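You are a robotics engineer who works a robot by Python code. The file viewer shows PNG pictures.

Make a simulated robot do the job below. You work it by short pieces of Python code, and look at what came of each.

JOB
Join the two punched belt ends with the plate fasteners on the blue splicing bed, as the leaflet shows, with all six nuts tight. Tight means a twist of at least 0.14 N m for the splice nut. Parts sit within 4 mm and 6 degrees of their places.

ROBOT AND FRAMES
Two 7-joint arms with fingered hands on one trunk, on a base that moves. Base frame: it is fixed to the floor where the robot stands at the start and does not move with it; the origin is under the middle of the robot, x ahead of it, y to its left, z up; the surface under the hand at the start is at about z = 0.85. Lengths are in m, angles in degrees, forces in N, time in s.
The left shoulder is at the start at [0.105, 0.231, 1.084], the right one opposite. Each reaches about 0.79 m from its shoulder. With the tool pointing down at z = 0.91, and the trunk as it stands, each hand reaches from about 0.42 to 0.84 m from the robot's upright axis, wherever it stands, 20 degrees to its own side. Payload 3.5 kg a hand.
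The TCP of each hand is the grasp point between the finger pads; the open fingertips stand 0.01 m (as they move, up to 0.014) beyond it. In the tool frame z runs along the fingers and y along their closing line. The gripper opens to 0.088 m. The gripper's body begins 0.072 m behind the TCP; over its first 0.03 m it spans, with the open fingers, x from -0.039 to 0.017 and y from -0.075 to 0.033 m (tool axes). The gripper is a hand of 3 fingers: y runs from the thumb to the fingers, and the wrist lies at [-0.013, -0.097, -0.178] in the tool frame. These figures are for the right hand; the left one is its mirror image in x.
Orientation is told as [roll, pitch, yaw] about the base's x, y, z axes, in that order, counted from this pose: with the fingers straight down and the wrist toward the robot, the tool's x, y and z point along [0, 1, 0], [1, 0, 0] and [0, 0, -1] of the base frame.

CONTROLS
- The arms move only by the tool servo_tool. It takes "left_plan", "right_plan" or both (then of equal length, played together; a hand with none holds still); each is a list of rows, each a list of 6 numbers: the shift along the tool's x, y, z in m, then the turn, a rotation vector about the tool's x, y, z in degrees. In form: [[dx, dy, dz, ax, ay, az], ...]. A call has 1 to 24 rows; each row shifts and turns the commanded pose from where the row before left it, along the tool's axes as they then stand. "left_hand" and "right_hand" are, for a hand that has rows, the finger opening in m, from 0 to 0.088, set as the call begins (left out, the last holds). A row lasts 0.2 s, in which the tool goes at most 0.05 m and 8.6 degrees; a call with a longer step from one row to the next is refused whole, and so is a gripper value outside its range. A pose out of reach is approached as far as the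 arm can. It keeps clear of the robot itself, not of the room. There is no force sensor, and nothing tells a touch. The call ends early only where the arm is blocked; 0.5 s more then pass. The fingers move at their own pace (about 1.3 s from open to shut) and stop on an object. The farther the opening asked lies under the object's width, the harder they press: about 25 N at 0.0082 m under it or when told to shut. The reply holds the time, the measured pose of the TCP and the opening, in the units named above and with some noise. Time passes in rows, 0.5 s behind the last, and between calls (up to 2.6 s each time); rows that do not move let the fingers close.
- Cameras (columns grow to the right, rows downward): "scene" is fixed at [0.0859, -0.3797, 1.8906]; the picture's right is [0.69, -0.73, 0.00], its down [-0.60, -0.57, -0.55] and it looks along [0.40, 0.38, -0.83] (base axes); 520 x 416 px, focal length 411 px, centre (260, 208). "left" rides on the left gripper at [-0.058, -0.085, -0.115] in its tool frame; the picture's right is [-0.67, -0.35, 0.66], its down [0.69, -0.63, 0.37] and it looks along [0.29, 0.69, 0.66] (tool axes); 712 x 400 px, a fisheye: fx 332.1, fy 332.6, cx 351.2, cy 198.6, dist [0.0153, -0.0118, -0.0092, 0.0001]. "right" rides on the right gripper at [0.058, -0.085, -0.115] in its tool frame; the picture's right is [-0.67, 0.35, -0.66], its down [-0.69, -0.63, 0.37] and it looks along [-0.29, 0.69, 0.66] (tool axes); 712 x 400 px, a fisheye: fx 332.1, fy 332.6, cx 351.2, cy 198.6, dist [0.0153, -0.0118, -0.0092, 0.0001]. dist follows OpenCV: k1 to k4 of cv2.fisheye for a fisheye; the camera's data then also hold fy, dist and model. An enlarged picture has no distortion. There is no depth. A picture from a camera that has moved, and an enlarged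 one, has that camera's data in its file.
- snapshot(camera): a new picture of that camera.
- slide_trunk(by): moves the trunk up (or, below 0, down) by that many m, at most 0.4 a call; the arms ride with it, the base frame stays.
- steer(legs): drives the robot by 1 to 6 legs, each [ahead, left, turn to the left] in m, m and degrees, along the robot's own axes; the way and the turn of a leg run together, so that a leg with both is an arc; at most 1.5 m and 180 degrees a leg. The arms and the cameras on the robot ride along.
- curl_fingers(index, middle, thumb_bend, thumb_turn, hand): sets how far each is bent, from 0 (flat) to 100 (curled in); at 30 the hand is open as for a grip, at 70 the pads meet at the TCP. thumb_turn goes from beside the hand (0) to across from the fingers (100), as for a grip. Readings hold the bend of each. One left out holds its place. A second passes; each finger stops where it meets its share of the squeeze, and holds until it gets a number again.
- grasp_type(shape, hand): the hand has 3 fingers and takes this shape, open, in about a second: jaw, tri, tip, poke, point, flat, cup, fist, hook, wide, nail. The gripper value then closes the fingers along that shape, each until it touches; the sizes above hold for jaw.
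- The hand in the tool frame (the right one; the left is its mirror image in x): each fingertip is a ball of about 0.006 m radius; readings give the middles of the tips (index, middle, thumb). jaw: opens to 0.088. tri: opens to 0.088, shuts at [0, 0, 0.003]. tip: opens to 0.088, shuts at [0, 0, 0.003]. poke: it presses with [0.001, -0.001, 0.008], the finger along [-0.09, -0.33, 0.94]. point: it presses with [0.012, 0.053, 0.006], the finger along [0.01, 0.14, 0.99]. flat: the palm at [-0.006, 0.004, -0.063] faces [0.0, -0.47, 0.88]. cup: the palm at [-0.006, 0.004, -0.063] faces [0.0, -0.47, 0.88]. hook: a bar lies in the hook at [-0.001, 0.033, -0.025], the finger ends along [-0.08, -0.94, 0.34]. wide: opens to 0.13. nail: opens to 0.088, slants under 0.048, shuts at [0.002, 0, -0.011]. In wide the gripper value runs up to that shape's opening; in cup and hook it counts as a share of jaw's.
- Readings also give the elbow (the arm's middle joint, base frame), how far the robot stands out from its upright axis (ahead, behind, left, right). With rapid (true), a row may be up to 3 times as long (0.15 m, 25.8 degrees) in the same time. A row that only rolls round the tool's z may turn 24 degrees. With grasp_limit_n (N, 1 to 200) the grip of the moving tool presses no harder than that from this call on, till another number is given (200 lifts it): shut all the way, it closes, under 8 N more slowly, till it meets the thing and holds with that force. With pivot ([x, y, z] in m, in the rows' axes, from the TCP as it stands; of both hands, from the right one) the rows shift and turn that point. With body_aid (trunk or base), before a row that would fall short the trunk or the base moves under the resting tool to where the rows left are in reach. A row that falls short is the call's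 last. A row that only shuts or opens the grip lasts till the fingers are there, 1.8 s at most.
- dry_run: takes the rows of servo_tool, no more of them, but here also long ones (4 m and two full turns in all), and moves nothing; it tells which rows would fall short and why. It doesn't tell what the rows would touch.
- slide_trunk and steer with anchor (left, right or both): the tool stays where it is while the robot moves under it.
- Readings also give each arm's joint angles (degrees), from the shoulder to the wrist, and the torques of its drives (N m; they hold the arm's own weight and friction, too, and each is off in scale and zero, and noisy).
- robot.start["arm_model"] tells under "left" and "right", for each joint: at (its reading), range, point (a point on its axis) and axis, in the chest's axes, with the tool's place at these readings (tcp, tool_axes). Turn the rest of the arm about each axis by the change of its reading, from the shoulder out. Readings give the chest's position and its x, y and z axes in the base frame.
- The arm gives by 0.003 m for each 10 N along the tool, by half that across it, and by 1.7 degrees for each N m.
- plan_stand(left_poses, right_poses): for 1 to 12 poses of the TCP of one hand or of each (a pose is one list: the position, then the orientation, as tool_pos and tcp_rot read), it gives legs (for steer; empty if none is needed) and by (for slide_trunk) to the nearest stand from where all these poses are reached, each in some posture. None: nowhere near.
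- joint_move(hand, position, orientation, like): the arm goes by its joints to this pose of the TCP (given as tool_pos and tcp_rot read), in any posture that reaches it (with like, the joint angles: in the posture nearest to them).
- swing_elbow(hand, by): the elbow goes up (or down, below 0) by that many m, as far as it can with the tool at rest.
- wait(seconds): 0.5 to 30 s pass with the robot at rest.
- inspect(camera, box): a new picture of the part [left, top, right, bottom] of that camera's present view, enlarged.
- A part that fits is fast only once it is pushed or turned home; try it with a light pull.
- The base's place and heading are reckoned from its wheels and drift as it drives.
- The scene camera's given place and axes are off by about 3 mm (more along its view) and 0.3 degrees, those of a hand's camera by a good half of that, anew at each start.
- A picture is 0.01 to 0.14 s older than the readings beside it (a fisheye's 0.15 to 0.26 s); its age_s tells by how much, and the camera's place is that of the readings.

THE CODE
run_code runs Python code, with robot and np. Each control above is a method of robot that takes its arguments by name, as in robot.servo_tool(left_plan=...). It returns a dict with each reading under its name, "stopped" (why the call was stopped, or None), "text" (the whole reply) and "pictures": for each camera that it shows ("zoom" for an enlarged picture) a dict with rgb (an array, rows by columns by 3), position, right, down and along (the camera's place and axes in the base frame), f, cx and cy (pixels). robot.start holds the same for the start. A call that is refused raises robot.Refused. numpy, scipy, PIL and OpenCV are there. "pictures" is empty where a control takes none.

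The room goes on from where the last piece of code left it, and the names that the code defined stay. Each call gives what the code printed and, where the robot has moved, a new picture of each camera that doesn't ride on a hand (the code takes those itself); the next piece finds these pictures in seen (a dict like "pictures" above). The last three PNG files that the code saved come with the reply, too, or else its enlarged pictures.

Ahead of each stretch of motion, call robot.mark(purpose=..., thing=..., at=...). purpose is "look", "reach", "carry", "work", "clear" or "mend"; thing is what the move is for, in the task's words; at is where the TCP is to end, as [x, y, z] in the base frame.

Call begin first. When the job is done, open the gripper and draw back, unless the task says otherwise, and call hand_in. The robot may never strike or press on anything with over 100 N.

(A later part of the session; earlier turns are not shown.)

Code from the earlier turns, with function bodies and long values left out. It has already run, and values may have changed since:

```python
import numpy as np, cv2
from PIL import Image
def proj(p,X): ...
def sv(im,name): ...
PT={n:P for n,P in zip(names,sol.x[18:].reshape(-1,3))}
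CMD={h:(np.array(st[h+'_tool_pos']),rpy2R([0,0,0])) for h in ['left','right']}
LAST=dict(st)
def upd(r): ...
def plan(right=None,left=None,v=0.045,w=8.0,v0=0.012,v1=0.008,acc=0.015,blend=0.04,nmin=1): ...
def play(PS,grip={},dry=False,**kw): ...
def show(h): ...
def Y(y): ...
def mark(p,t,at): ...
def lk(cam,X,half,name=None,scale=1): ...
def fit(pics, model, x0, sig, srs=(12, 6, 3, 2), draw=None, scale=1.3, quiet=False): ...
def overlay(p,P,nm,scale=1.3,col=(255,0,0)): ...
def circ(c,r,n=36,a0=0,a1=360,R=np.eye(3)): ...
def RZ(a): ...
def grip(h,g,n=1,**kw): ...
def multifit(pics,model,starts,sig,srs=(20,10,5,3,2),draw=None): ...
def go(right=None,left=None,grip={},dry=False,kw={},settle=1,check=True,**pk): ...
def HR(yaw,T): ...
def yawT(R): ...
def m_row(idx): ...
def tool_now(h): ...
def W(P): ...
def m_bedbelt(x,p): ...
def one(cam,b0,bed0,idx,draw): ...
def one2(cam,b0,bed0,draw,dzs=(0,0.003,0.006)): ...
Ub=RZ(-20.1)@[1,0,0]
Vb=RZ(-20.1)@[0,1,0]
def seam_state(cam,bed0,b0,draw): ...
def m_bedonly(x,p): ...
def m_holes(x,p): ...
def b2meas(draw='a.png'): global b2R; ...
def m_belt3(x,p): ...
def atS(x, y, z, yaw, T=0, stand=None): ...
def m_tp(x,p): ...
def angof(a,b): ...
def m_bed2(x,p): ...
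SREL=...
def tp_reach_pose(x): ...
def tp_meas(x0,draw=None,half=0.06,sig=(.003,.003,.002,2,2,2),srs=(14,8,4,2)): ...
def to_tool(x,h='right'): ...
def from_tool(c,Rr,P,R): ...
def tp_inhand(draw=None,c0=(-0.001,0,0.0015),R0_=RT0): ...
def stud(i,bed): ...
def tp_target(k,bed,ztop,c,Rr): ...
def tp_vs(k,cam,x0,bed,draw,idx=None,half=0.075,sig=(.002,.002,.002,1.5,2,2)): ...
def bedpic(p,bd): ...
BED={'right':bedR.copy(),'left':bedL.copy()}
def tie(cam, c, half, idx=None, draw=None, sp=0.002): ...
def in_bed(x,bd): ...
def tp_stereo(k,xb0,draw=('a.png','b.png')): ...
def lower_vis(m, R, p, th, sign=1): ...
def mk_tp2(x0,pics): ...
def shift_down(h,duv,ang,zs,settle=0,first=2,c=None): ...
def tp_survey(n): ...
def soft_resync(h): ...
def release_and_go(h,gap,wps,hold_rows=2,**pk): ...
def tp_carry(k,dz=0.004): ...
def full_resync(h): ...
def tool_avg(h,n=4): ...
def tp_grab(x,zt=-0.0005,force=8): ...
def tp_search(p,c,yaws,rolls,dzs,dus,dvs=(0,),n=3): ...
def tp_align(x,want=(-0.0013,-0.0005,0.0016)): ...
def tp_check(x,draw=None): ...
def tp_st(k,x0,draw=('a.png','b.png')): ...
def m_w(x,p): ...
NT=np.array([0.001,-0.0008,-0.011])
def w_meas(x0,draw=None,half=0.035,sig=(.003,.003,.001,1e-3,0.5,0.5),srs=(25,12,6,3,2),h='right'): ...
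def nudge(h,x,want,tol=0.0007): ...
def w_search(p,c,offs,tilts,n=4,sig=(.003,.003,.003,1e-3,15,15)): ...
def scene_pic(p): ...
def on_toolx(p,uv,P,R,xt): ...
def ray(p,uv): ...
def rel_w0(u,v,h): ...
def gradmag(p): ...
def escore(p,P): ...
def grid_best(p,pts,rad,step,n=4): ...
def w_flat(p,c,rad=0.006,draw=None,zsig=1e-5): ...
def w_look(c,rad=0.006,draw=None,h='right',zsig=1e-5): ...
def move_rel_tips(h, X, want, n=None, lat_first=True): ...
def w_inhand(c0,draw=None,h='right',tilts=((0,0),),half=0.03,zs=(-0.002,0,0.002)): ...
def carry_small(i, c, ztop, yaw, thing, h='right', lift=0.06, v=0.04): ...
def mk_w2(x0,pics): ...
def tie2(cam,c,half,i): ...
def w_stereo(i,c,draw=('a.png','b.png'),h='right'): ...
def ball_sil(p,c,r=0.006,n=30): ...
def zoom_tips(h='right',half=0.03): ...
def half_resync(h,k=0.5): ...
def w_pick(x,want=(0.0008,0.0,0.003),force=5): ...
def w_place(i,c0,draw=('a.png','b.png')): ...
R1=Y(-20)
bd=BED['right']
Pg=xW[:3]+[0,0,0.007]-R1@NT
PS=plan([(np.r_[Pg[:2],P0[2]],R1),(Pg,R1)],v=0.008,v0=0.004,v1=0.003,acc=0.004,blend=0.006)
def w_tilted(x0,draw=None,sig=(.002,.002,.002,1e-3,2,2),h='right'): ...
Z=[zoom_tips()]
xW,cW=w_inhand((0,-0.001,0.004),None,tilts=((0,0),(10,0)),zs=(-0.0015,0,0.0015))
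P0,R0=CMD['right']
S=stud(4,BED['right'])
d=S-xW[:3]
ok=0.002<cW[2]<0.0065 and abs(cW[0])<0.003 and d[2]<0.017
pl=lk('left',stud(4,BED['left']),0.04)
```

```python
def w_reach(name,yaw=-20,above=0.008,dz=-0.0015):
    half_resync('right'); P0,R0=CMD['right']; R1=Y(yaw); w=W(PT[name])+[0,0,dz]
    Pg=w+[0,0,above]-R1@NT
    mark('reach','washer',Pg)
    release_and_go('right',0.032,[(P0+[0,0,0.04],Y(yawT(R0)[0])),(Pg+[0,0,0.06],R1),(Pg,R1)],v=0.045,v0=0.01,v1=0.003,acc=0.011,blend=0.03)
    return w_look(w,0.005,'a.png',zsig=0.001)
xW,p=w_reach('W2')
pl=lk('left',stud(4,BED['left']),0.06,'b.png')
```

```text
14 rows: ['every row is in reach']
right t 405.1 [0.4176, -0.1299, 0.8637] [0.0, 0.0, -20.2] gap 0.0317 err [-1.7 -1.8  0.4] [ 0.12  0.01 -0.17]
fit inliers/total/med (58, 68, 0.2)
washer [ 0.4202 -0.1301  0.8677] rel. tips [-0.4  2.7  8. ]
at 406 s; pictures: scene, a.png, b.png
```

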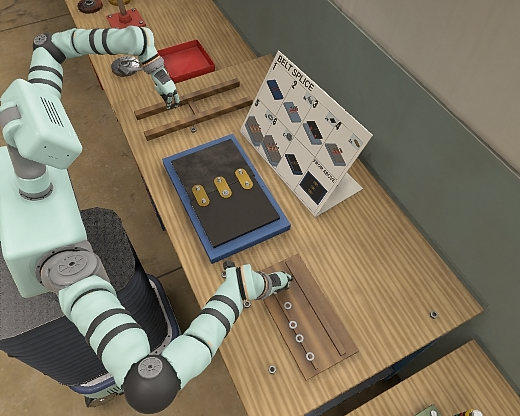

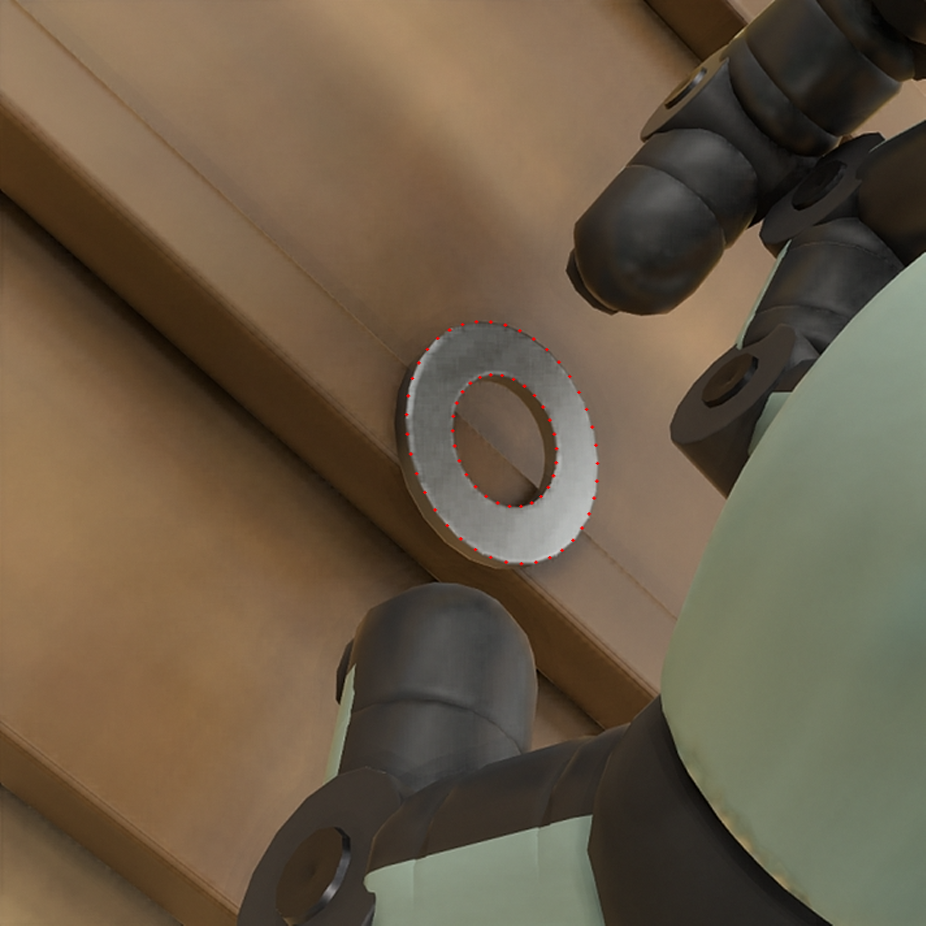

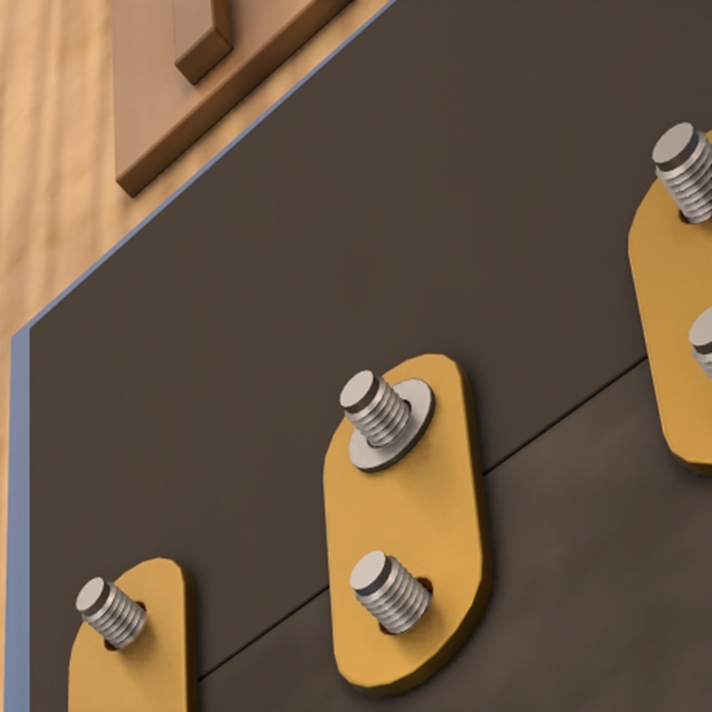

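```python
def w_grab(x,want=(0.0003,0.0004,0.0032)):
    move_rel_tips('right',x,want,n=2)
    x,p=w_look(x[:3],0.002,None,zsig=0.001); P,R=tool_now('right'); c=R.T@(x[:3]-P)-NT
    if abs(c[2]-want[2])>0.0008 or abs(c[0]-want[0])>0.001:
        move_rel_tips('right',x,want,n=1); x,p=w_look(x[:3],0.002,None,zsig=0.001)
    Z=[zoom_tips()]
    grip('right',0.0,n=1,grasp_limit_n=1.5); Z.append(zoom_tips())
    if 0.010<LAST['right_finger_gap']<0.0195:
        P0,R0=CMD['right']; mark('carry','washer',P0+[0,0,0.005]); play({'right':[(P0+[0,0,z],R0) for z in (0.002,0.005)]}); show('right'); print(LAST['right_fingertips'])
    Z.append(zoom_tips())
    sv(np.hstack([z[0]['rgb'][150:560,130:540] for z in Z]),'c.png')
    return w_inhand((0.0005,-0.002,0.0045),None,zs=(-0.0015,0,0.0015))
mark('reach','washer',xW[:3])
xW,cW=w_grab(xW)
```

```text
fit inliers/total/med (49, 68, 0.18)
washer [ 0.421  -0.1285  0.8655] rel. tips [ 0.9 -0.3  4.1]
fit inliers/total/med (52, 68, 0.17)
washer [ 0.4199 -0.1285  0.8676] rel. tips [ 0.4 -0.1  1.3]
right t 410.7 [0.4192, -0.1308, 0.8593] [0.0, 0.0, -20.2] gap 0.0167 err [-1.2 -1.2 -0.5] [ 0.03 -0.08 -0.19]
[73.0, 94.0, 50.0, 100.0] [[0.0026, 0.0129, -0.0096], [-0.0068, -0.0032, -0.0408], [0.002, -0.0173, -0.0121]]
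right t 411.5 [0.4203, -0.1304, 0.8633] [0.0, 0.0, -20.2] gap 0.0158 err [-2.3 -0.6  1.4] [ 0.12 -0.08 -0.26]
[[0.0017, 0.0119, -0.011], [-0.0063, -0.0025, -0.0418], [0.0019, -0.0167, -0.0119]]
fit inliers/total/med (40, 68, 0.15)
washer [  0.4171  -0.1288   0.8724 -20.2253   0.3647  -8.1491] rel. tips [-0.9 -1.5  3. ]
at 412 s; pictures: scene, c.png
```

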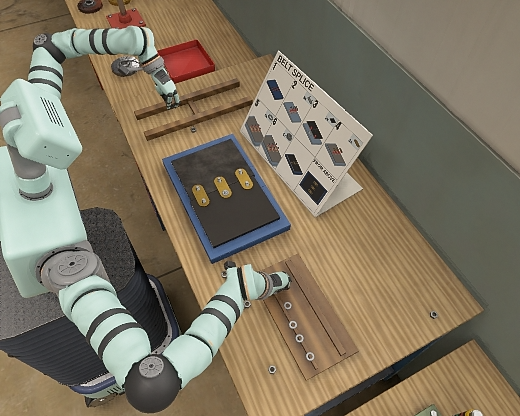

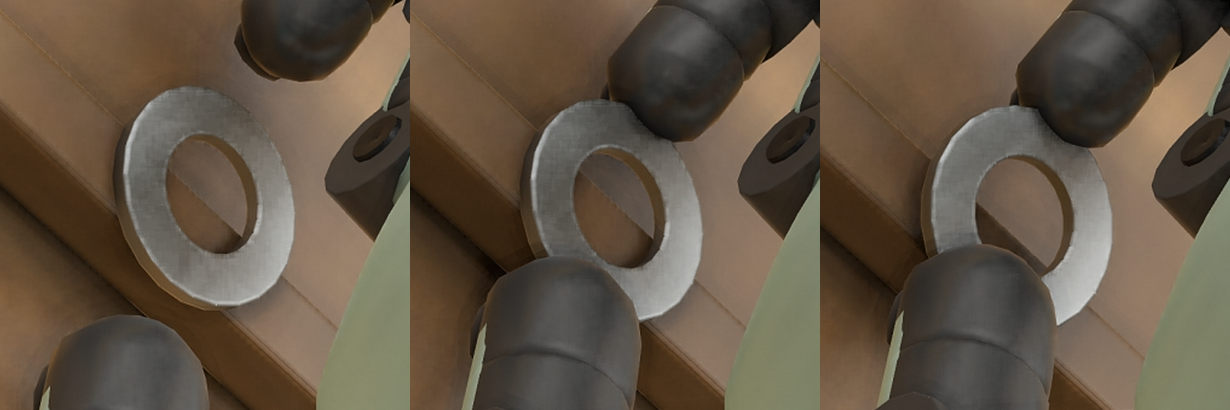

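```python
Z=[zoom_tips()]
x,c=w_inhand(cW,None,tilts=((0,0),(0,-10),(0,-20)),zs=(-0.001,0,0.0015))
r=upd(robot.wait(seconds=1.5)); show('right'); print(LAST['right_fingertips']); Z.append(zoom_tips())
x,c=w_inhand(c,None,tilts=((0,0),(0,-10),(0,-20)),zs=(-0.001,0,0.0015))
sv(np.hstack([z[0]['rgb'][150:560,130:540] for z in Z]),'c.png')
```

```text
fit inliers/total/med (34, 68, 0.12)
washer [  0.4171  -0.1288   0.8725 -20.2167   0.3401  -8.178 ] rel. tips [-1.  -1.5  3. ]
right t 417.1 [0.4204, -0.1304, 0.8631] [0.0, 0.0, -20.2] gap 0.0158 err [-2.2 -0.5  1.1] [ 0.1  -0.04 -0.22]
[[0.0017, 0.0119, -0.011], [-0.0063, -0.0025, -0.0418], [0.0019, -0.0167, -0.0119]]
fit inliers/total/med (35, 68, 0.12)
washer [  0.4173  -0.1291   0.8721 -20.2167   0.0339  -8.3891] rel. tips [-1.2 -1.1  3.4]
at 417 s; pictures: scene, c.png
```

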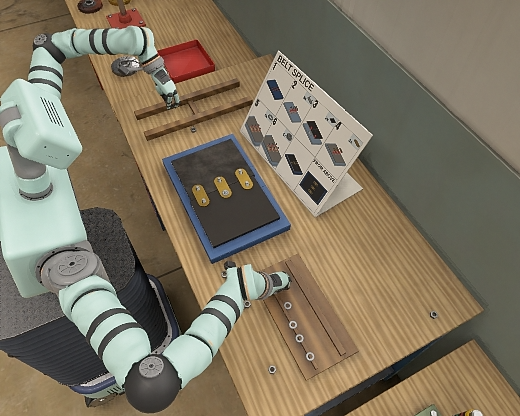

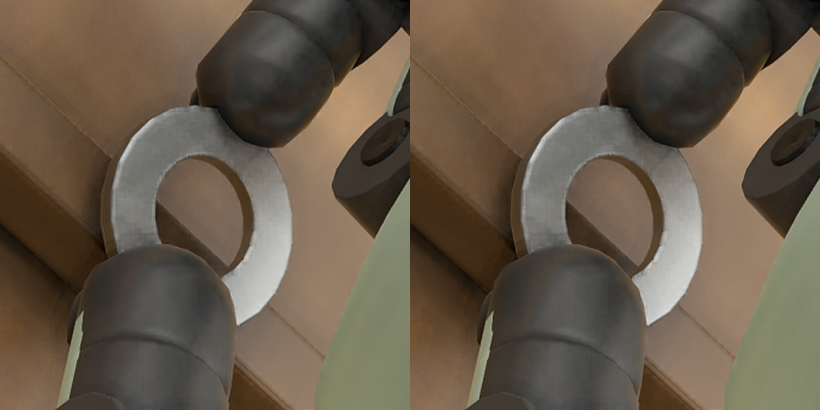

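```python
def carry_small(i,c,ztop,yaw,thing,h='right',v=0.035):
    half_resync(h); P0,R0=CMD[h]; R1=Y(yaw); S=stud(i,BED[h]); S[2]=BED[h][2]+ztop
    Pt=S-R1@(NT+c); mark('carry',thing,Pt)
    zt=Pt[2]+0.02; y0=yawT(R0)[0]
    go(**{h:[(np.r_[P0[:2],max(zt,P0[2]+0.02)],Y(y0+0.1*(yaw-y0))),(np.r_[Pt[:2],zt],Y(yaw-0.05*(yaw-y0))),(Pt,R1)]},v=v,v0=0.008,v1=0.004,acc=0.009,blend=0.03,settle=0)
def w_stereo(i,c,draw=('a.png','b.png'),h='right',tilt=(0,0)):
    P,R=tool_now(h); X=P+R@(NT+c)
    ps=[tie2('right',SREL[i]*[0.45,0.4,1],0.075,i),tie2('left',SREL[i]*[0.6,0.5,1],0.07,i)]
    x0=in_bed(np.r_[X,yawT(R)[0],tilt[0],tilt[1]],BED[h]); m=mk_w2(x0,ps)
    g=np.arange(-0.0028,0.0029,0.0004); D=np.array([[a,b,z] for a in g for b in g for z in g])
    s=sum(escore(p,m(x0,p)[0][None]+D[:,None]) for p in ps); st_=[]
    for k in np.argsort(-s):
        if all(np.linalg.norm(D[k]-o)>0.001 for o in st_): st_.append(D[k])
        if len(st_)==5: break
    x,q=multifit(ps,m,[x0+np.r_[d,0,0,0] for d in st_],[.002,.002,.002,1e-3,3,3],srs=(6,3,2))
    ims=[]
    for p in ps:
        uv=proj(p,x[:3]); q_=dict(p); w=130; a,b=int(np.clip(uv[0]-w,0,p['rgb'].shape[1]-2*w)),int(np.clip(uv[1]-w,0,p['rgb'].shape[0]-2*w)); q_['rgb']=p['rgb'][b:b+2*w,a:a+2*w]; q_['cx']=p['cx']-a; q_['cy']=p['cy']-b
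        overlay(q_,np.vstack([m(x,p)[0],circ(SREL[i],0.0039,24)[0]]),'/tmp/_t.png',2); ims.append(np.array(Image.open('/tmp/_t.png').convert('RGB')))
    import os; os.remove('/tmp/_t.png'); sv(np.hstack(ims),'a.png')
    e=x[:3]-SREL[i]; e0=x0[:3]-SREL[i]; print('washer-stud',(e*1000).round(1),'tilt',x[4:].round(1),'(from the hand alone',(e0*1000).round(1),')'); return x,e,e0,q
def w_place(i,c0,tilt=(0,0)):
    if LAST['right_finger_gap']<0.009: raise RuntimeError('washer not in the hand')
    xw,e,e0,q=w_stereo(i,c0,tilt=tilt)
    assert np.abs(e[:2]).max()<0.007 and 0.003<e[2]<0.016 and np.abs(e-e0).max()<0.002 and q[0]>45, 'fit doubtful'
    dz=e[2]+0.028-0.021; z1=max(0,e[2]-0.002-0.003)
    zs=[z1*0.5,z1]+list(np.linspace(z1,dz,4)[1:])
    shift_down('right',-e[:2],0,zs)
    Z=zoom_tips(); pl=lk('left',stud(i,BED['left']),0.035)
    sv(np.hstack([Z[0]['rgb'][100:612,100:612],pl['rgb'][100:612,100:612]]),'b.png'); return e
cW=c; tl=x[4:]
carry_small(2,cW,0.028+0.009,-12,'washer')
e=w_place(2,cW,tl)
```

```text
right t 423.7 [0.6232, 0.1993, 0.9067] [-0.2, -0.1, -12.2] gap 0.0156 err [ 0.6  0.1 -1.9] [-0.01 -0.27 -0.22]
right tied [  0.5449   0.2001   0.8804 -20.5296] (40, 120, 0.21)
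left tied [  0.5477   0.1973   0.8779 -20.4883] (42, 120, 0.23)
fit inliers/total/med (103, 163, 0.15)
washer-stud [-0.2  1.4  7.4] tilt [  4.3 -11.1] (from the hand alone [1.6 0.8 6.2] )
right t 428.7 [0.6237, 0.196, 0.8925] [-0.2, -0.2, -12.2] gap 0.0156 err [ 1.3  0.1 -2.5] [-0.1  -0.13 -0.22]
at 429 s; pictures: scene, a.png, b.png
```

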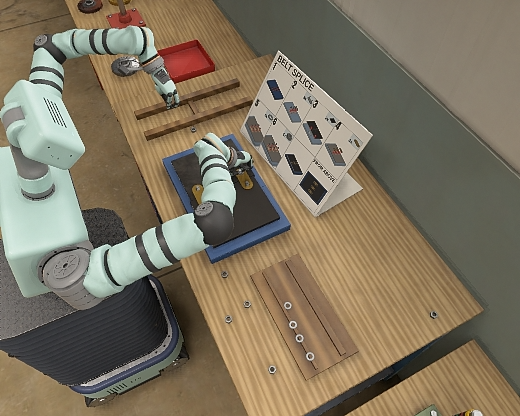

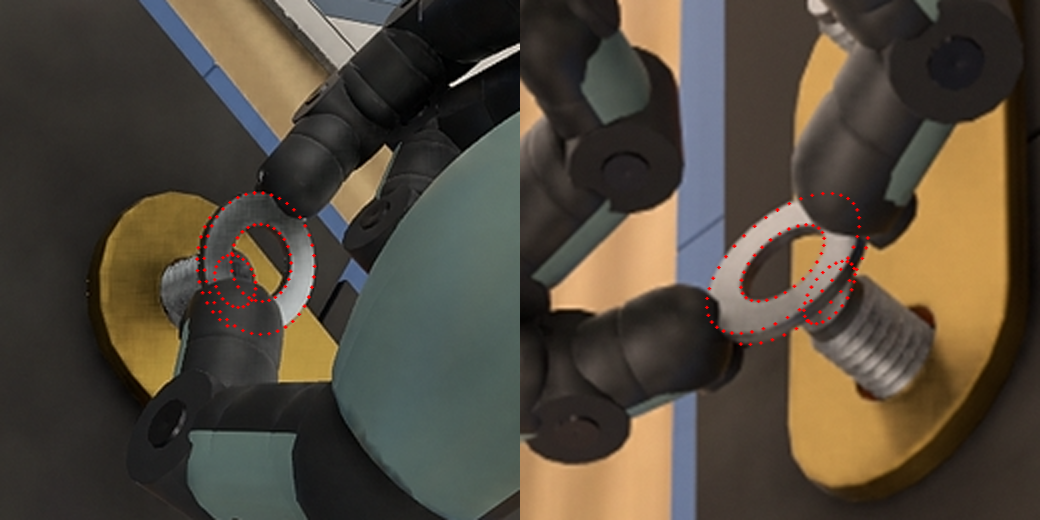

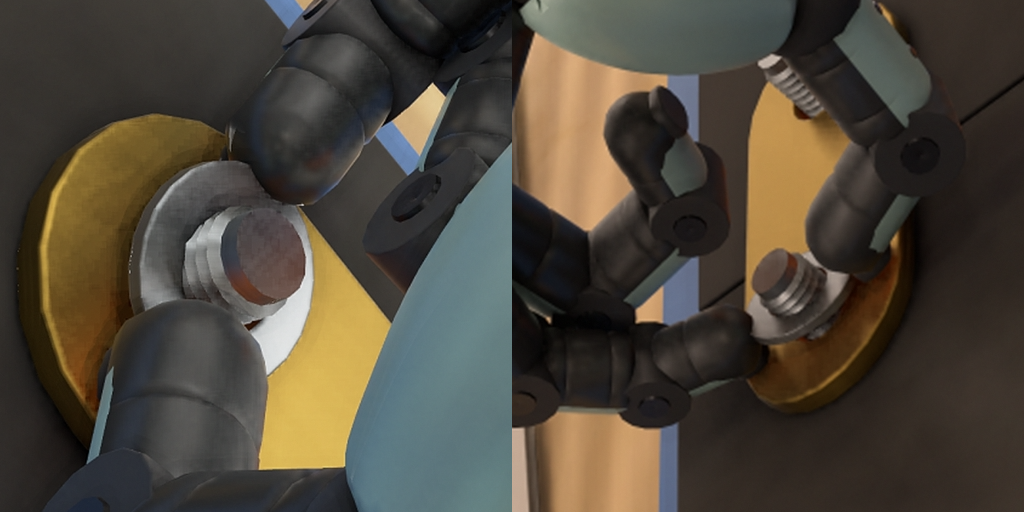

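```python
def tie(cam,c,half,idx=None,draw=None,sp=0.0015):
    bed=BED[cam]; bed[3]=-20.0; p=lk(cam,bed[:3]+RZ(bed[3])@np.array(c),half); idx=idx or list(range(6))
    m=m_row(idx); pts=m(bed,p)[0]; uv=proj(p,pts); H,W_=p['rgb'].shape[:2]
    st_=[bed+np.r_[d,0] for d in grid_best(p,pts,0.004,0.0003,n=3)]; best=None
    for s0 in st_:
        x,q=fit([p],m,s0,[.003,.003,.001,0.05],srs=(5,3,2),quiet=True)
        if best is None or q[0]>best[1][0]: best=(x,q)
    print(cam,'tied',best[0],best[1]); BED[cam]=0.5*(bed+best[0]); return bedpic(p,best[0])
BED['right']=np.r_[0.5462,0.2002,0.8794,-20.0]; BED['left']=np.r_[0.5481,0.1991,0.8800,-20.0]
xW,p=w_reach('W4',above=0.0075)
pl=lk('left',stud(1,BED['left']),0.09,'b.png')
```

```text
18 rows: ['every row is in reach']
right t 436.5 [0.3823, -0.2225, 0.8665] [-0.1, 0.2, -19.6] gap 0.032 err [ 0.8 -1.   4.1] [-0.07  0.13  0.29]
fit inliers/total/med (45, 68, 0.22)
washer [ 0.3827 -0.2225  0.8682] rel. tips [-0.7  0.4 10.5]
at 438 s; pictures: scene, a.png, b.png
```

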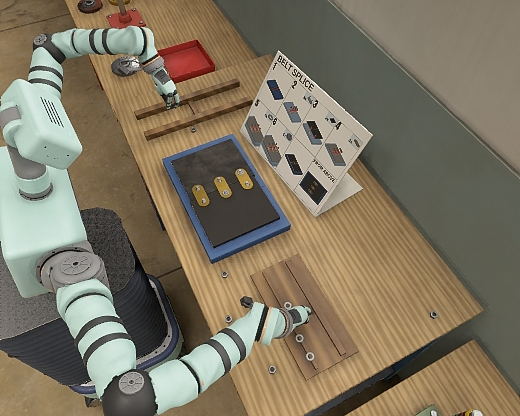

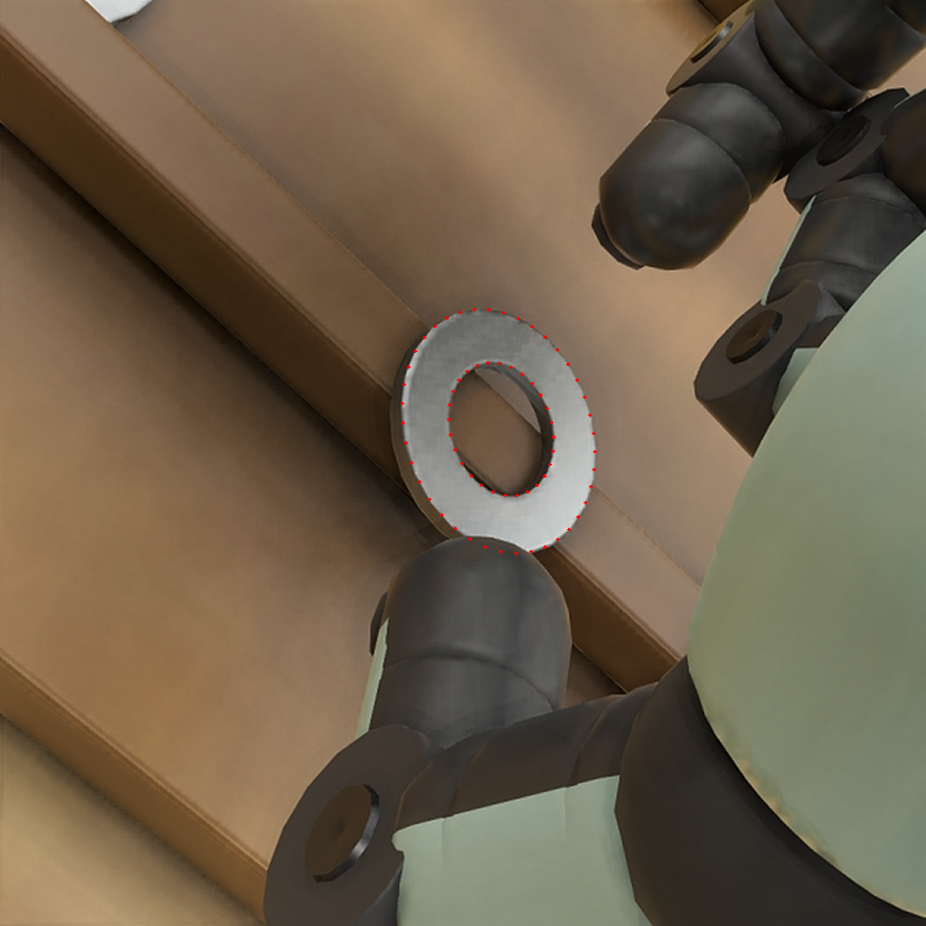

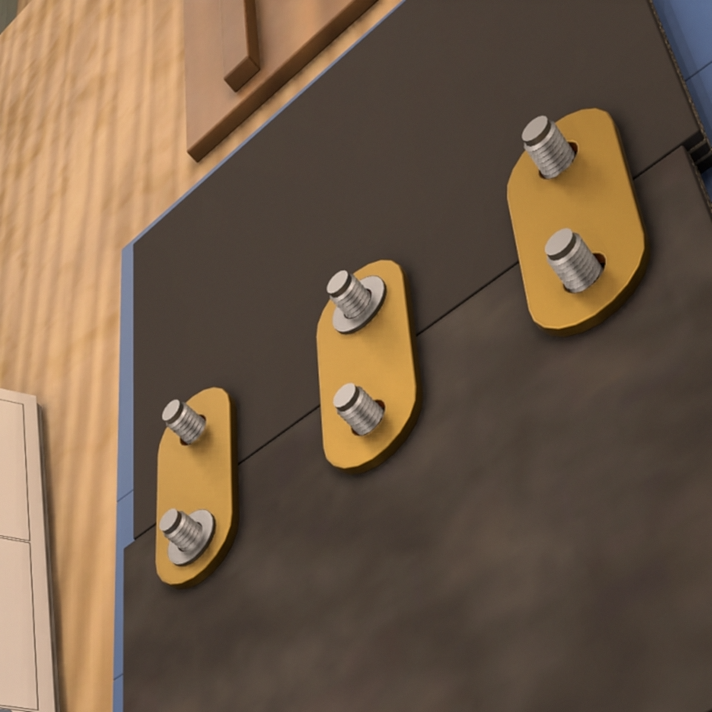

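```python
def w_look2(c,rad,zknown,draw=None):
    p=lk('right',c,0.03+rad); x=w_flat(p,c,rad,None,0.001); z=0.5*(x[2]+zknown)
    o=p['position']; X=o+(x[:3]-o)*(z-o[2])/(x[2]-o[2]); P,R=tool_now('right'); c=R.T@(X-P)-NT
    print('size z',round(x[2],4),'washer',X,'rel. tips',(c*1000).round(1)); return np.r_[X,x[3:]],c
def w_grab(x,zknown=0.8673,want=(0.0006,0.0,0.003)):
    x,c=w_look2(x[:3],0.002,zknown)
    move_rel_tips('right',x,want,n=2)
    x,c=w_look2(x[:3],0.002,zknown)
    if abs(c[2]-want[2])>0.0012 or abs(c[0]-want[0])>0.0012:
        move_rel_tips('right',x,0.5*(np.array(want)+want)+0.3*(c-want),n=1); x,c=w_look2(x[:3],0.002,zknown)
    Z=[zoom_tips()]
    grip('right',0.0,n=1,grasp_limit_n=1.5); Z.append(zoom_tips())
    if 0.010<LAST['right_finger_gap']<0.0195:
        P0,R0=CMD['right']; mark('carry','washer',P0+[0,0,0.005]); play({'right':[(P0+[0,0,z],R0) for z in (0.002,0.005)]}); show('right'); print(LAST['right_fingertips'])
    Z.append(zoom_tips())
    sv(np.hstack([z[0]['rgb'][150:560,130:540] for z in Z]),'c.png')
    return w_inhand((0.0005,-0.002,0.004),None,tilts=((0,0),(0,-10)),zs=(-0.001,0.0005))
mark('reach','washer',xW[:3])
xW,cW=w_grab(xW)
```

```text
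fit inliers/total/med (49, 68, 0.26)
size z 0.8679 washer [ 0.3826 -0.2232  0.8676] rel. tips [-1.3  0.5 11.1]
fit inliers/total/med (47, 68, 0.23)
size z 0.8667 washer [ 0.3831 -0.2236  0.867 ] rel. tips [ 0.7 -1.1  3.1]
right t 441.6 [0.3831, -0.225, 0.8586] [-0.1, 0.2, -19.6] gap 0.0159 err [ 1.2 -1.4  4.3] [-0.05  0.12  0.23]
[73.0, 94.0, 50.0, 100.0] [[0.0017, 0.0116, -0.01], [-0.0074, -0.0033, -0.0426], [0.0005, -0.017, -0.0107]]
right t 442.5 [0.3833, -0.2251, 0.8635] [-0.1, 0.2, -19.6] gap 0.0139 err [ 2.4 -0.2  1.7] [-0.02  0.    0.38]
[[0.0018, 0.011, -0.0095], [-0.0074, -0.0033, -0.0426], [0.0005, -0.0152, -0.0109]]
fit inliers/total/med (36, 68, 0.34)
washer [  0.383   -0.222    0.8687 -19.625    4.8178 -11.0425] rel. tips [ 0.7 -1.1  4.2]
at 443 s; pictures: scene, c.png
```

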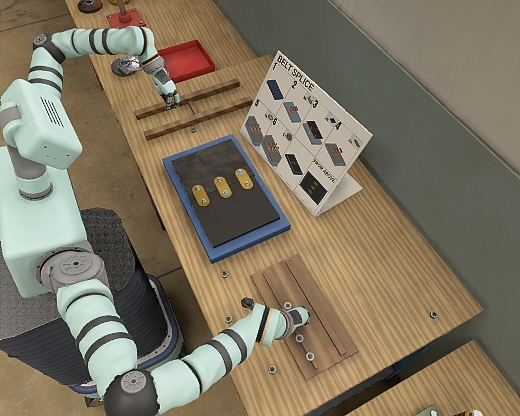

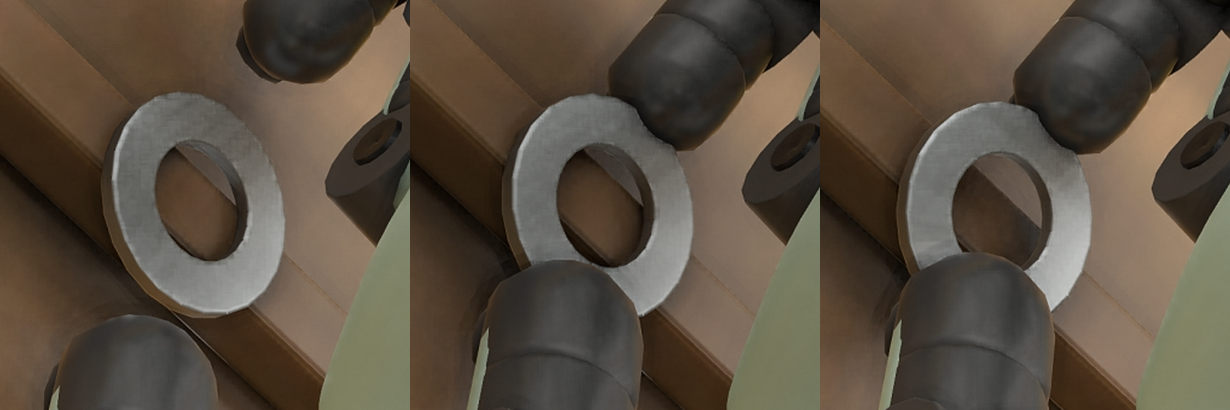

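```python
def w_deliver(i,cW,yaw=-12):
    x,c=w_inhand(cW,None,tilts=((xW[4],xW[5]),),zs=(-0.0005,0.0005))
    assert np.abs(c-cW).max()<0.0013, 'creeping'
    carry_small(i,c,0.028+0.009,yaw,'washer')
    return w_place(i,c,x[4:])
e=w_deliver(5,cW)
```

```text
fit inliers/total/med (32, 68, 0.37)
washer [  0.3833  -0.2222   0.8684 -19.6202   4.4668 -11.0298] rel. tips [ 0.7 -0.8  4.6]
right t 450.2 [0.602, 0.1503, 0.9111] [0.2, 0.0, -12.3] gap 0.0128 err [-2.3 -2.   0.5] [ 0.35 -0.03 -0.27]
right tied [  0.5446   0.1988   0.88   -19.9912] (50, 120, 0.13)
left tied [  0.548    0.1991   0.8803 -20.0195] (57, 120, 0.27)
fit inliers/total/med (100, 163, 0.2)
washer-stud [-3.4  1.4 11. ] tilt [  5.5 -15.2] (from the hand alone [-1.  -1.8  9.2] )
Traceback (most recent call last):
  File "code168", line 6, in <module>
    e=w_deliver(5,cW)
  File "code168", line 5, in w_deliver
    return w_place(i,c,x[4:])
  File "code165", line 25, in w_place
    assert np.abs(e[:2]).max()<0.007 and 0.003<e[2]<0.016 and np.abs(e-e0).max()<0.002 and q[0]>45, 'fit doubtful'
           ^^^^^^^^^^^^^^^^^^^^^^^^^^^^^^^^^^^^^^^^^^^^^^^^^^^^^^^^^^^^^^^^^^^^^^^^^^^^^^^^^^^^^^^
AssertionError: fit doubtful
at 451 s; pictures: scene, a.png
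```

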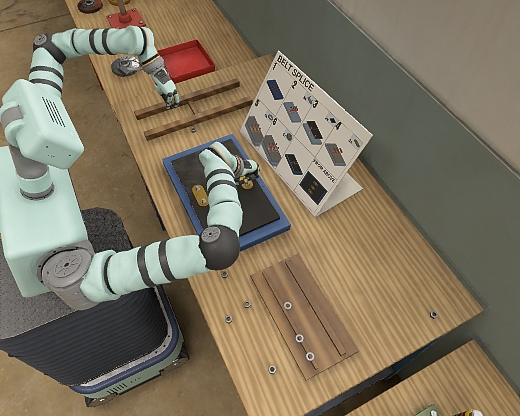

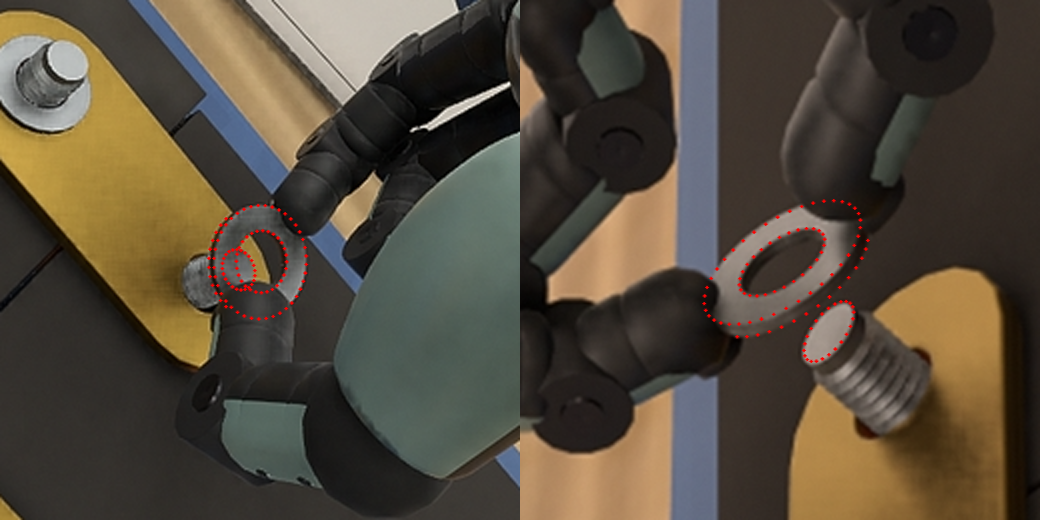

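```python
def w_place(i,c0,tilt=(0,0)):
    if LAST['right_finger_gap']<0.009: raise RuntimeError('washer not in the hand')
    xw,e,e0,q=w_stereo(i,c0,tilt=tilt)
    assert np.abs(e[:2]).max()<0.007 and 0.003<e[2]<0.016 and q[0]>65, 'fit doubtful'
    dz=e[2]+0.028-0.021; z1=max(0,e[2]-0.002-0.003)
    zs=[z1*0.5,z1]+list(np.linspace(z1,dz,4)[1:])
    shift_down('right',-e[:2],0,zs)
    Z=zoom_tips(); pl=lk('left',stud(i,BED['left']),0.035)
    sv(np.hstack([Z[0]['rgb'][100:612,100:612],pl['rgb'][100:612,100:612]]),'b.png'); return e
e=w_place(5,np.array([0.003,-0.002,0.0032]),(5.5,-15))
```

```text
right tied [  0.5449   0.1992   0.88   -19.9847] (49, 120, 0.13)
left tied [  0.5479   0.2      0.8806 -20.1519] (50, 120, 0.11)
fit inliers/total/med (95, 163, 0.12)
washer-stud [-3.2  0.9 10.7] tilt [  5.3 -14.6] (from the hand alone [-2.3  0.7 10.4] )
right t 456.1 [0.6068, 0.1484, 0.8924] [0.2, 0.0, -12.3] gap 0.0128 err [-1.1 -1.5  0.1] [ 0.36 -0.04 -0.25]
at 456 s; pictures: scene, a.png, b.png
```

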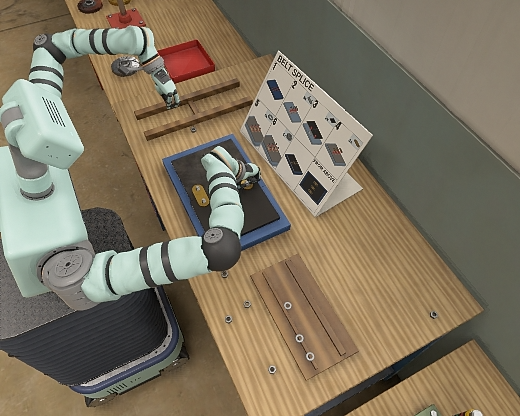

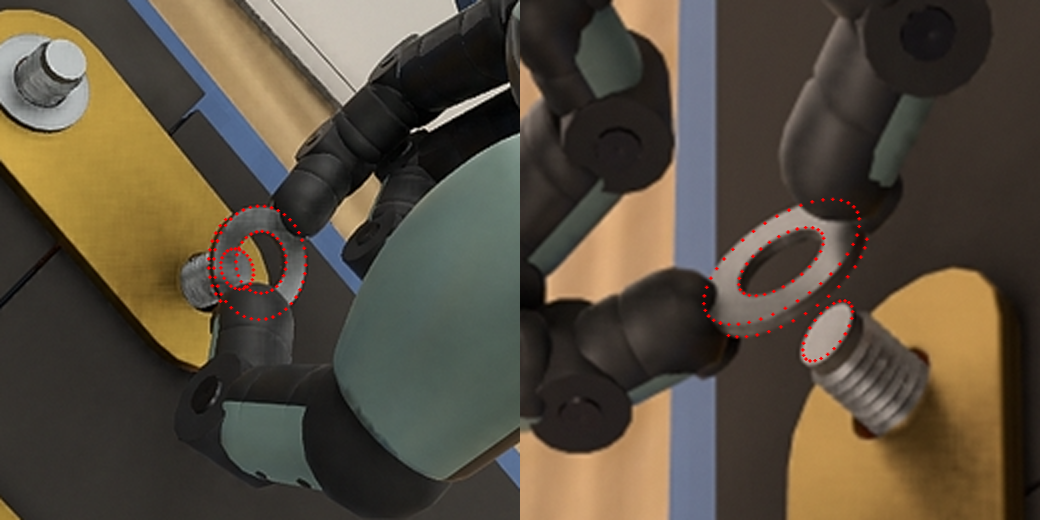

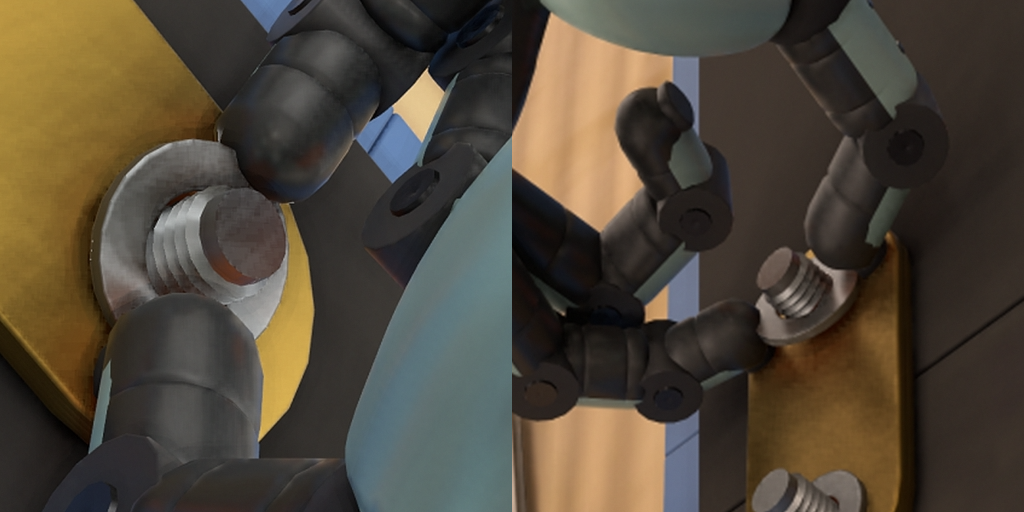

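```python
xW,p=w_reach('W5',above=0.0055)
pl=lk('left',stud(1,BED['left']),0.09,'b.png')
xW,cW=w_grab(xW,want=(-0.0001,-0.0003,0.003))
```

```text
18 rows: ['every row is in reach']
right t 464.0 [0.3684, -0.2548, 0.8644] [-0.3, 0.1, -19.9] gap 0.0323 err [1.7 1.4 1.4] [-0.21  0.15  0.07]
fit inliers/total/med (50, 68, 0.21)
washer [ 0.3676 -0.2555  0.8668] rel. tips [-2.5  0.1  7.2]
fit inliers/total/med (41, 68, 0.17)
size z 0.8664 washer [ 0.3669 -0.2557  0.8669] rel. tips [-2.9 -0.5  7.1]
fit inliers/total/med (43, 68, 0.25)
size z 0.8665 washer [ 0.3678 -0.2555  0.8669] rel. tips [ 0.7 -0.5  3.5]
right t 469.2 [0.3667, -0.2581, 0.86] [-0.3, 0.1, -19.9] gap 0.0169 err [2.5 0.9 1.7] [-0.18  0.07  0.12]
[73.0, 94.0, 50.0, 100.0] [[0.0027, 0.011, -0.0111], [-0.0067, -0.0029, -0.0411], [0.0027, -0.0171, -0.0119]]
right t 470.2 [0.3662, -0.2571, 0.8639] [-0.3, 0.1, -19.9] gap 0.0066 err [1.8 0.9 2.7] [-0.19  0.08  0.12]
[[0.0034, 0.011, -0.0114], [-0.0076, -0.0028, -0.039], [0.001, -0.0073, -0.0115]]
fit inliers/total/med (12, 68, 0.22)
washer [  0.364   -0.2595   0.8725 -19.8867  -4.6806  -1.4123] rel. tips [-4.2 -2.1  3.7]
at 471 s; pictures: scene, a.png, b.png, c.png
```

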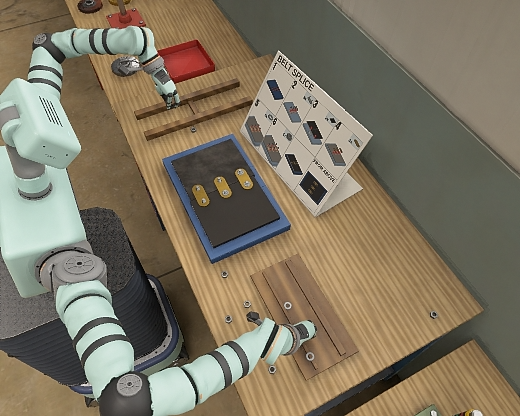

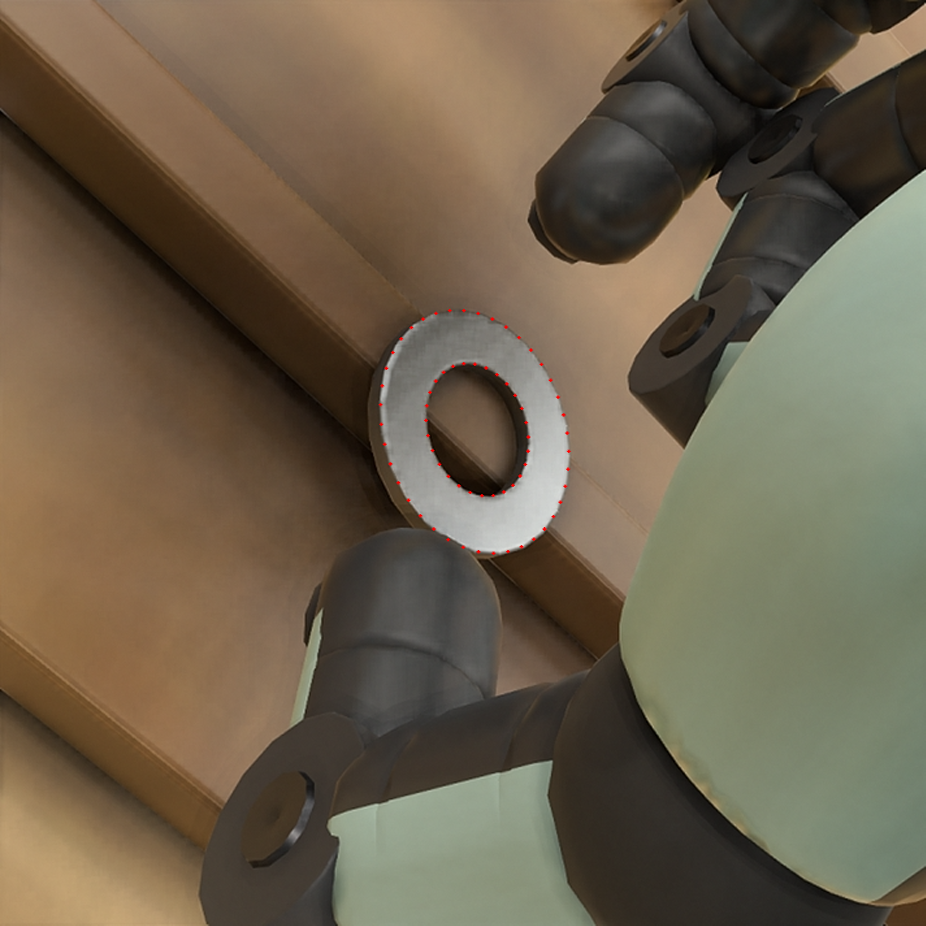

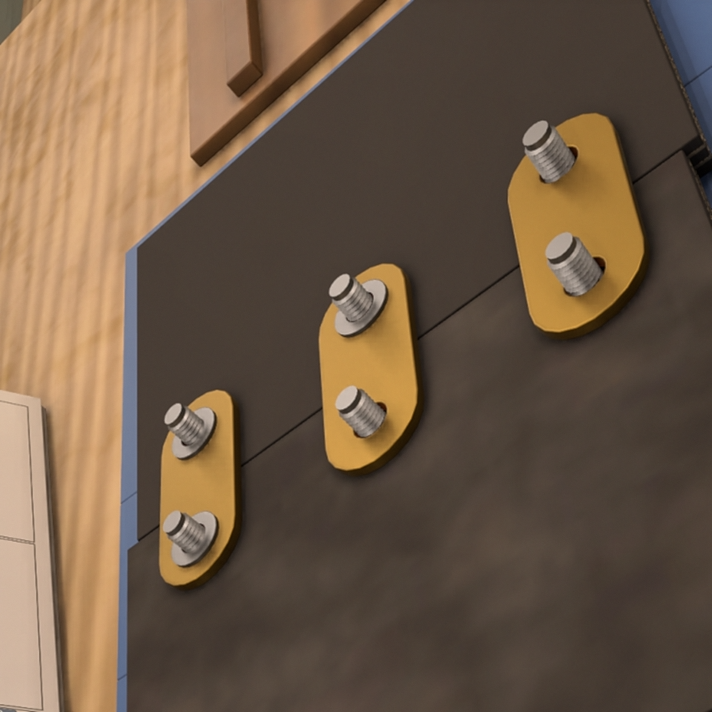

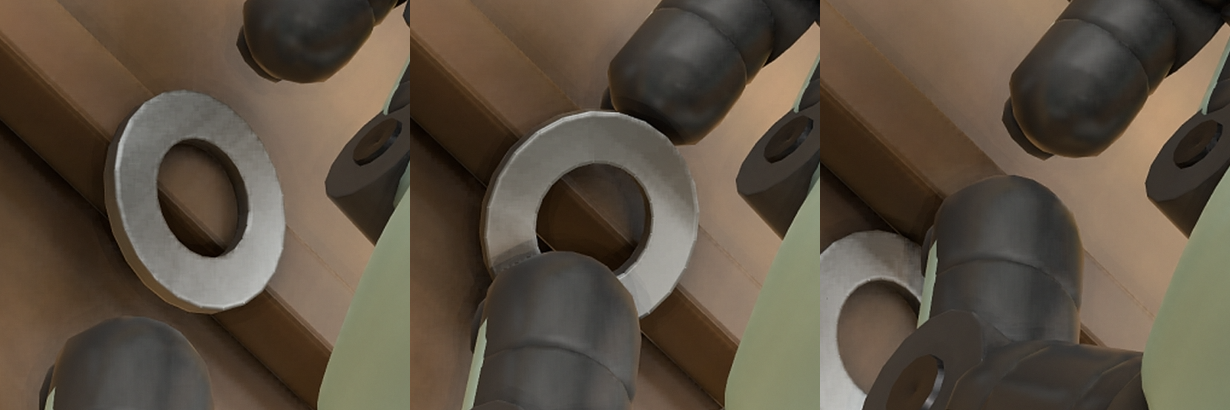

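```python
P,R=tool_now('right'); p=lk('right',P+R@(NT+[0,-0.015,0.015]),0.04,'a.png')
ps_=lk('scene',PT['W5'],0.06,'c.png')
w5=np.array([0.3678,-0.2555,0.8669])
x=w_flat(p,np.r_[(w5-Ub*0.018)[:2],0.8592],0.009,'b.png'); print((RZ(20)@(x[:3]-w5)*1000).round(1))
```

```text
fit inliers/total/med (41, 68, 0.17)
[-11.5  -2.1  -7.7]
at 473 s; pictures: a.png, c.png, b.png
```

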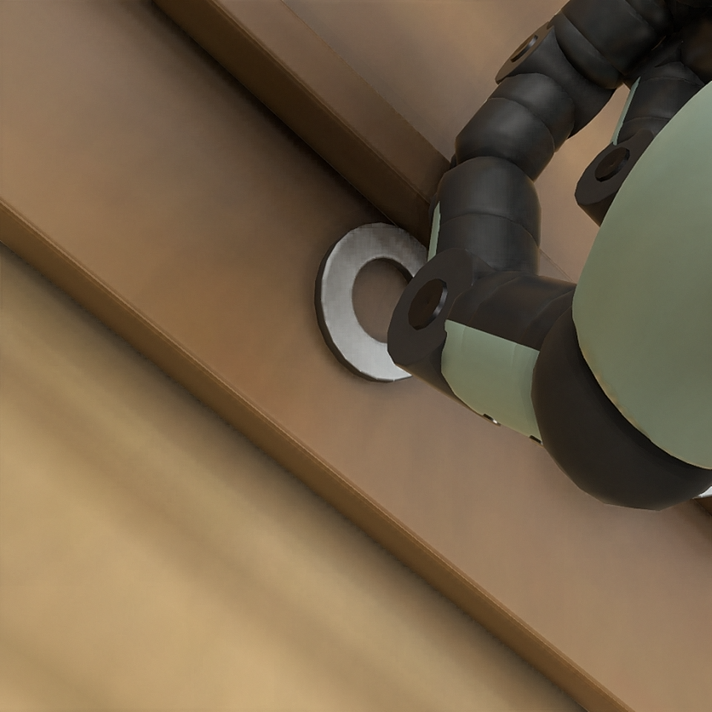

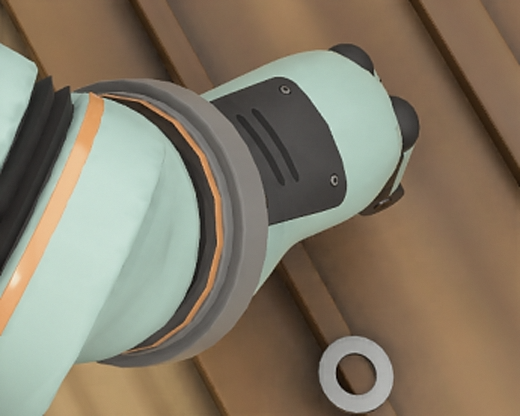

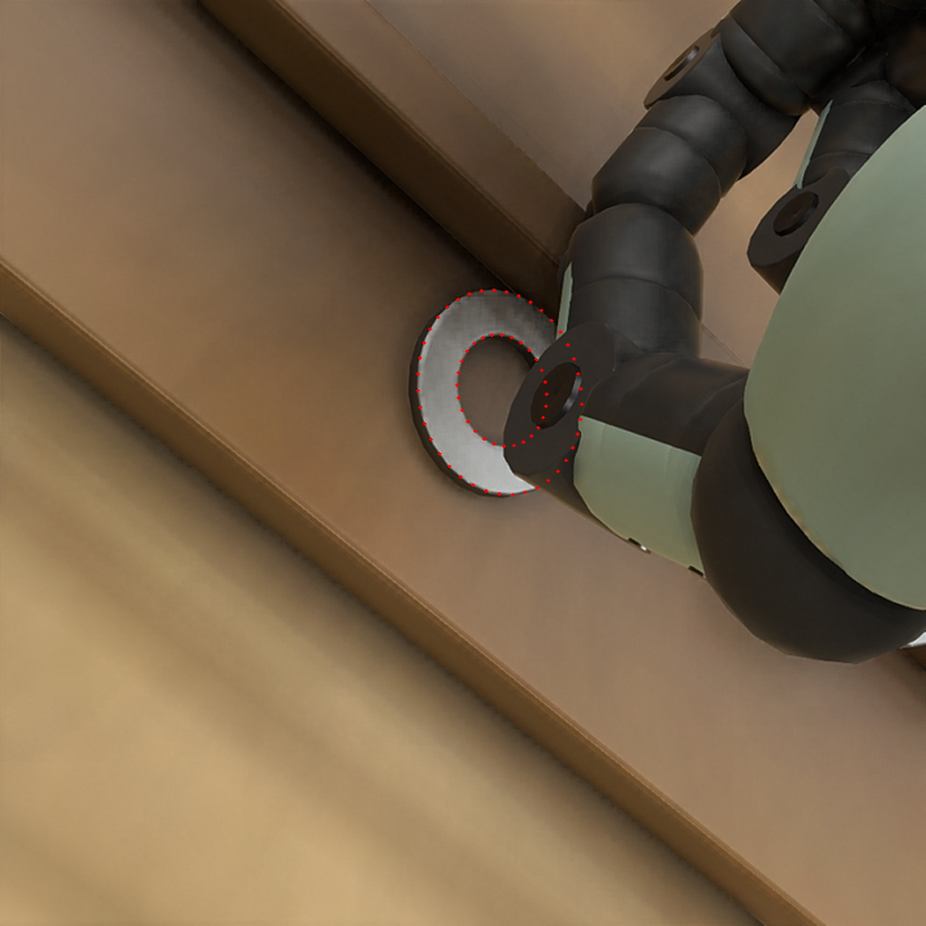

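```python
w5flat=x[:3].copy()
half_resync('right'); P0,R0=CMD['right']; R1=HR(-20,-4); print(R1@[0,0,1],R1@[0,1,0])
w=W(PT['W6'])+[0,0,-0.0015]+Vb*(-0.001)
Pg=w+[0,0,0.0075]-R1@(NT+[0,-0.002,0])
mark('reach','washer',Pg)
PS=plan([(P0+[0,0,0.004]-Vb*0.02,HR(-20,-2)),(Pg+[0,0,0.006]+Vb*0.003,R1),(Pg,R1)],v=0.012,v0=0.004,v1=0.003,acc=0.005,blend=0.006); print(len(PS['right']))
play(PS,{'right':0.032},grasp_limit_n=5); show('right')
xW,p=w_look(w,0.005,'a.png',zsig=0.001)
```

```text
[ 0.0655 -0.0239 -0.9976] [ 0.9374 -0.3412  0.0698]
6
right t 477.2 [0.3539, -0.3055, 0.863] [-0.5, -4.0, -19.8] gap 0.0324 err [-2.2 -1.2 -0.5] [-0.35  0.15  0.16]
fit inliers/total/med (45, 68, 0.21)
washer [ 0.35   -0.3035  0.8678] rel. tips [ 0.3 -1.   6.4]
at 478 s; pictures: scene, a.png
```

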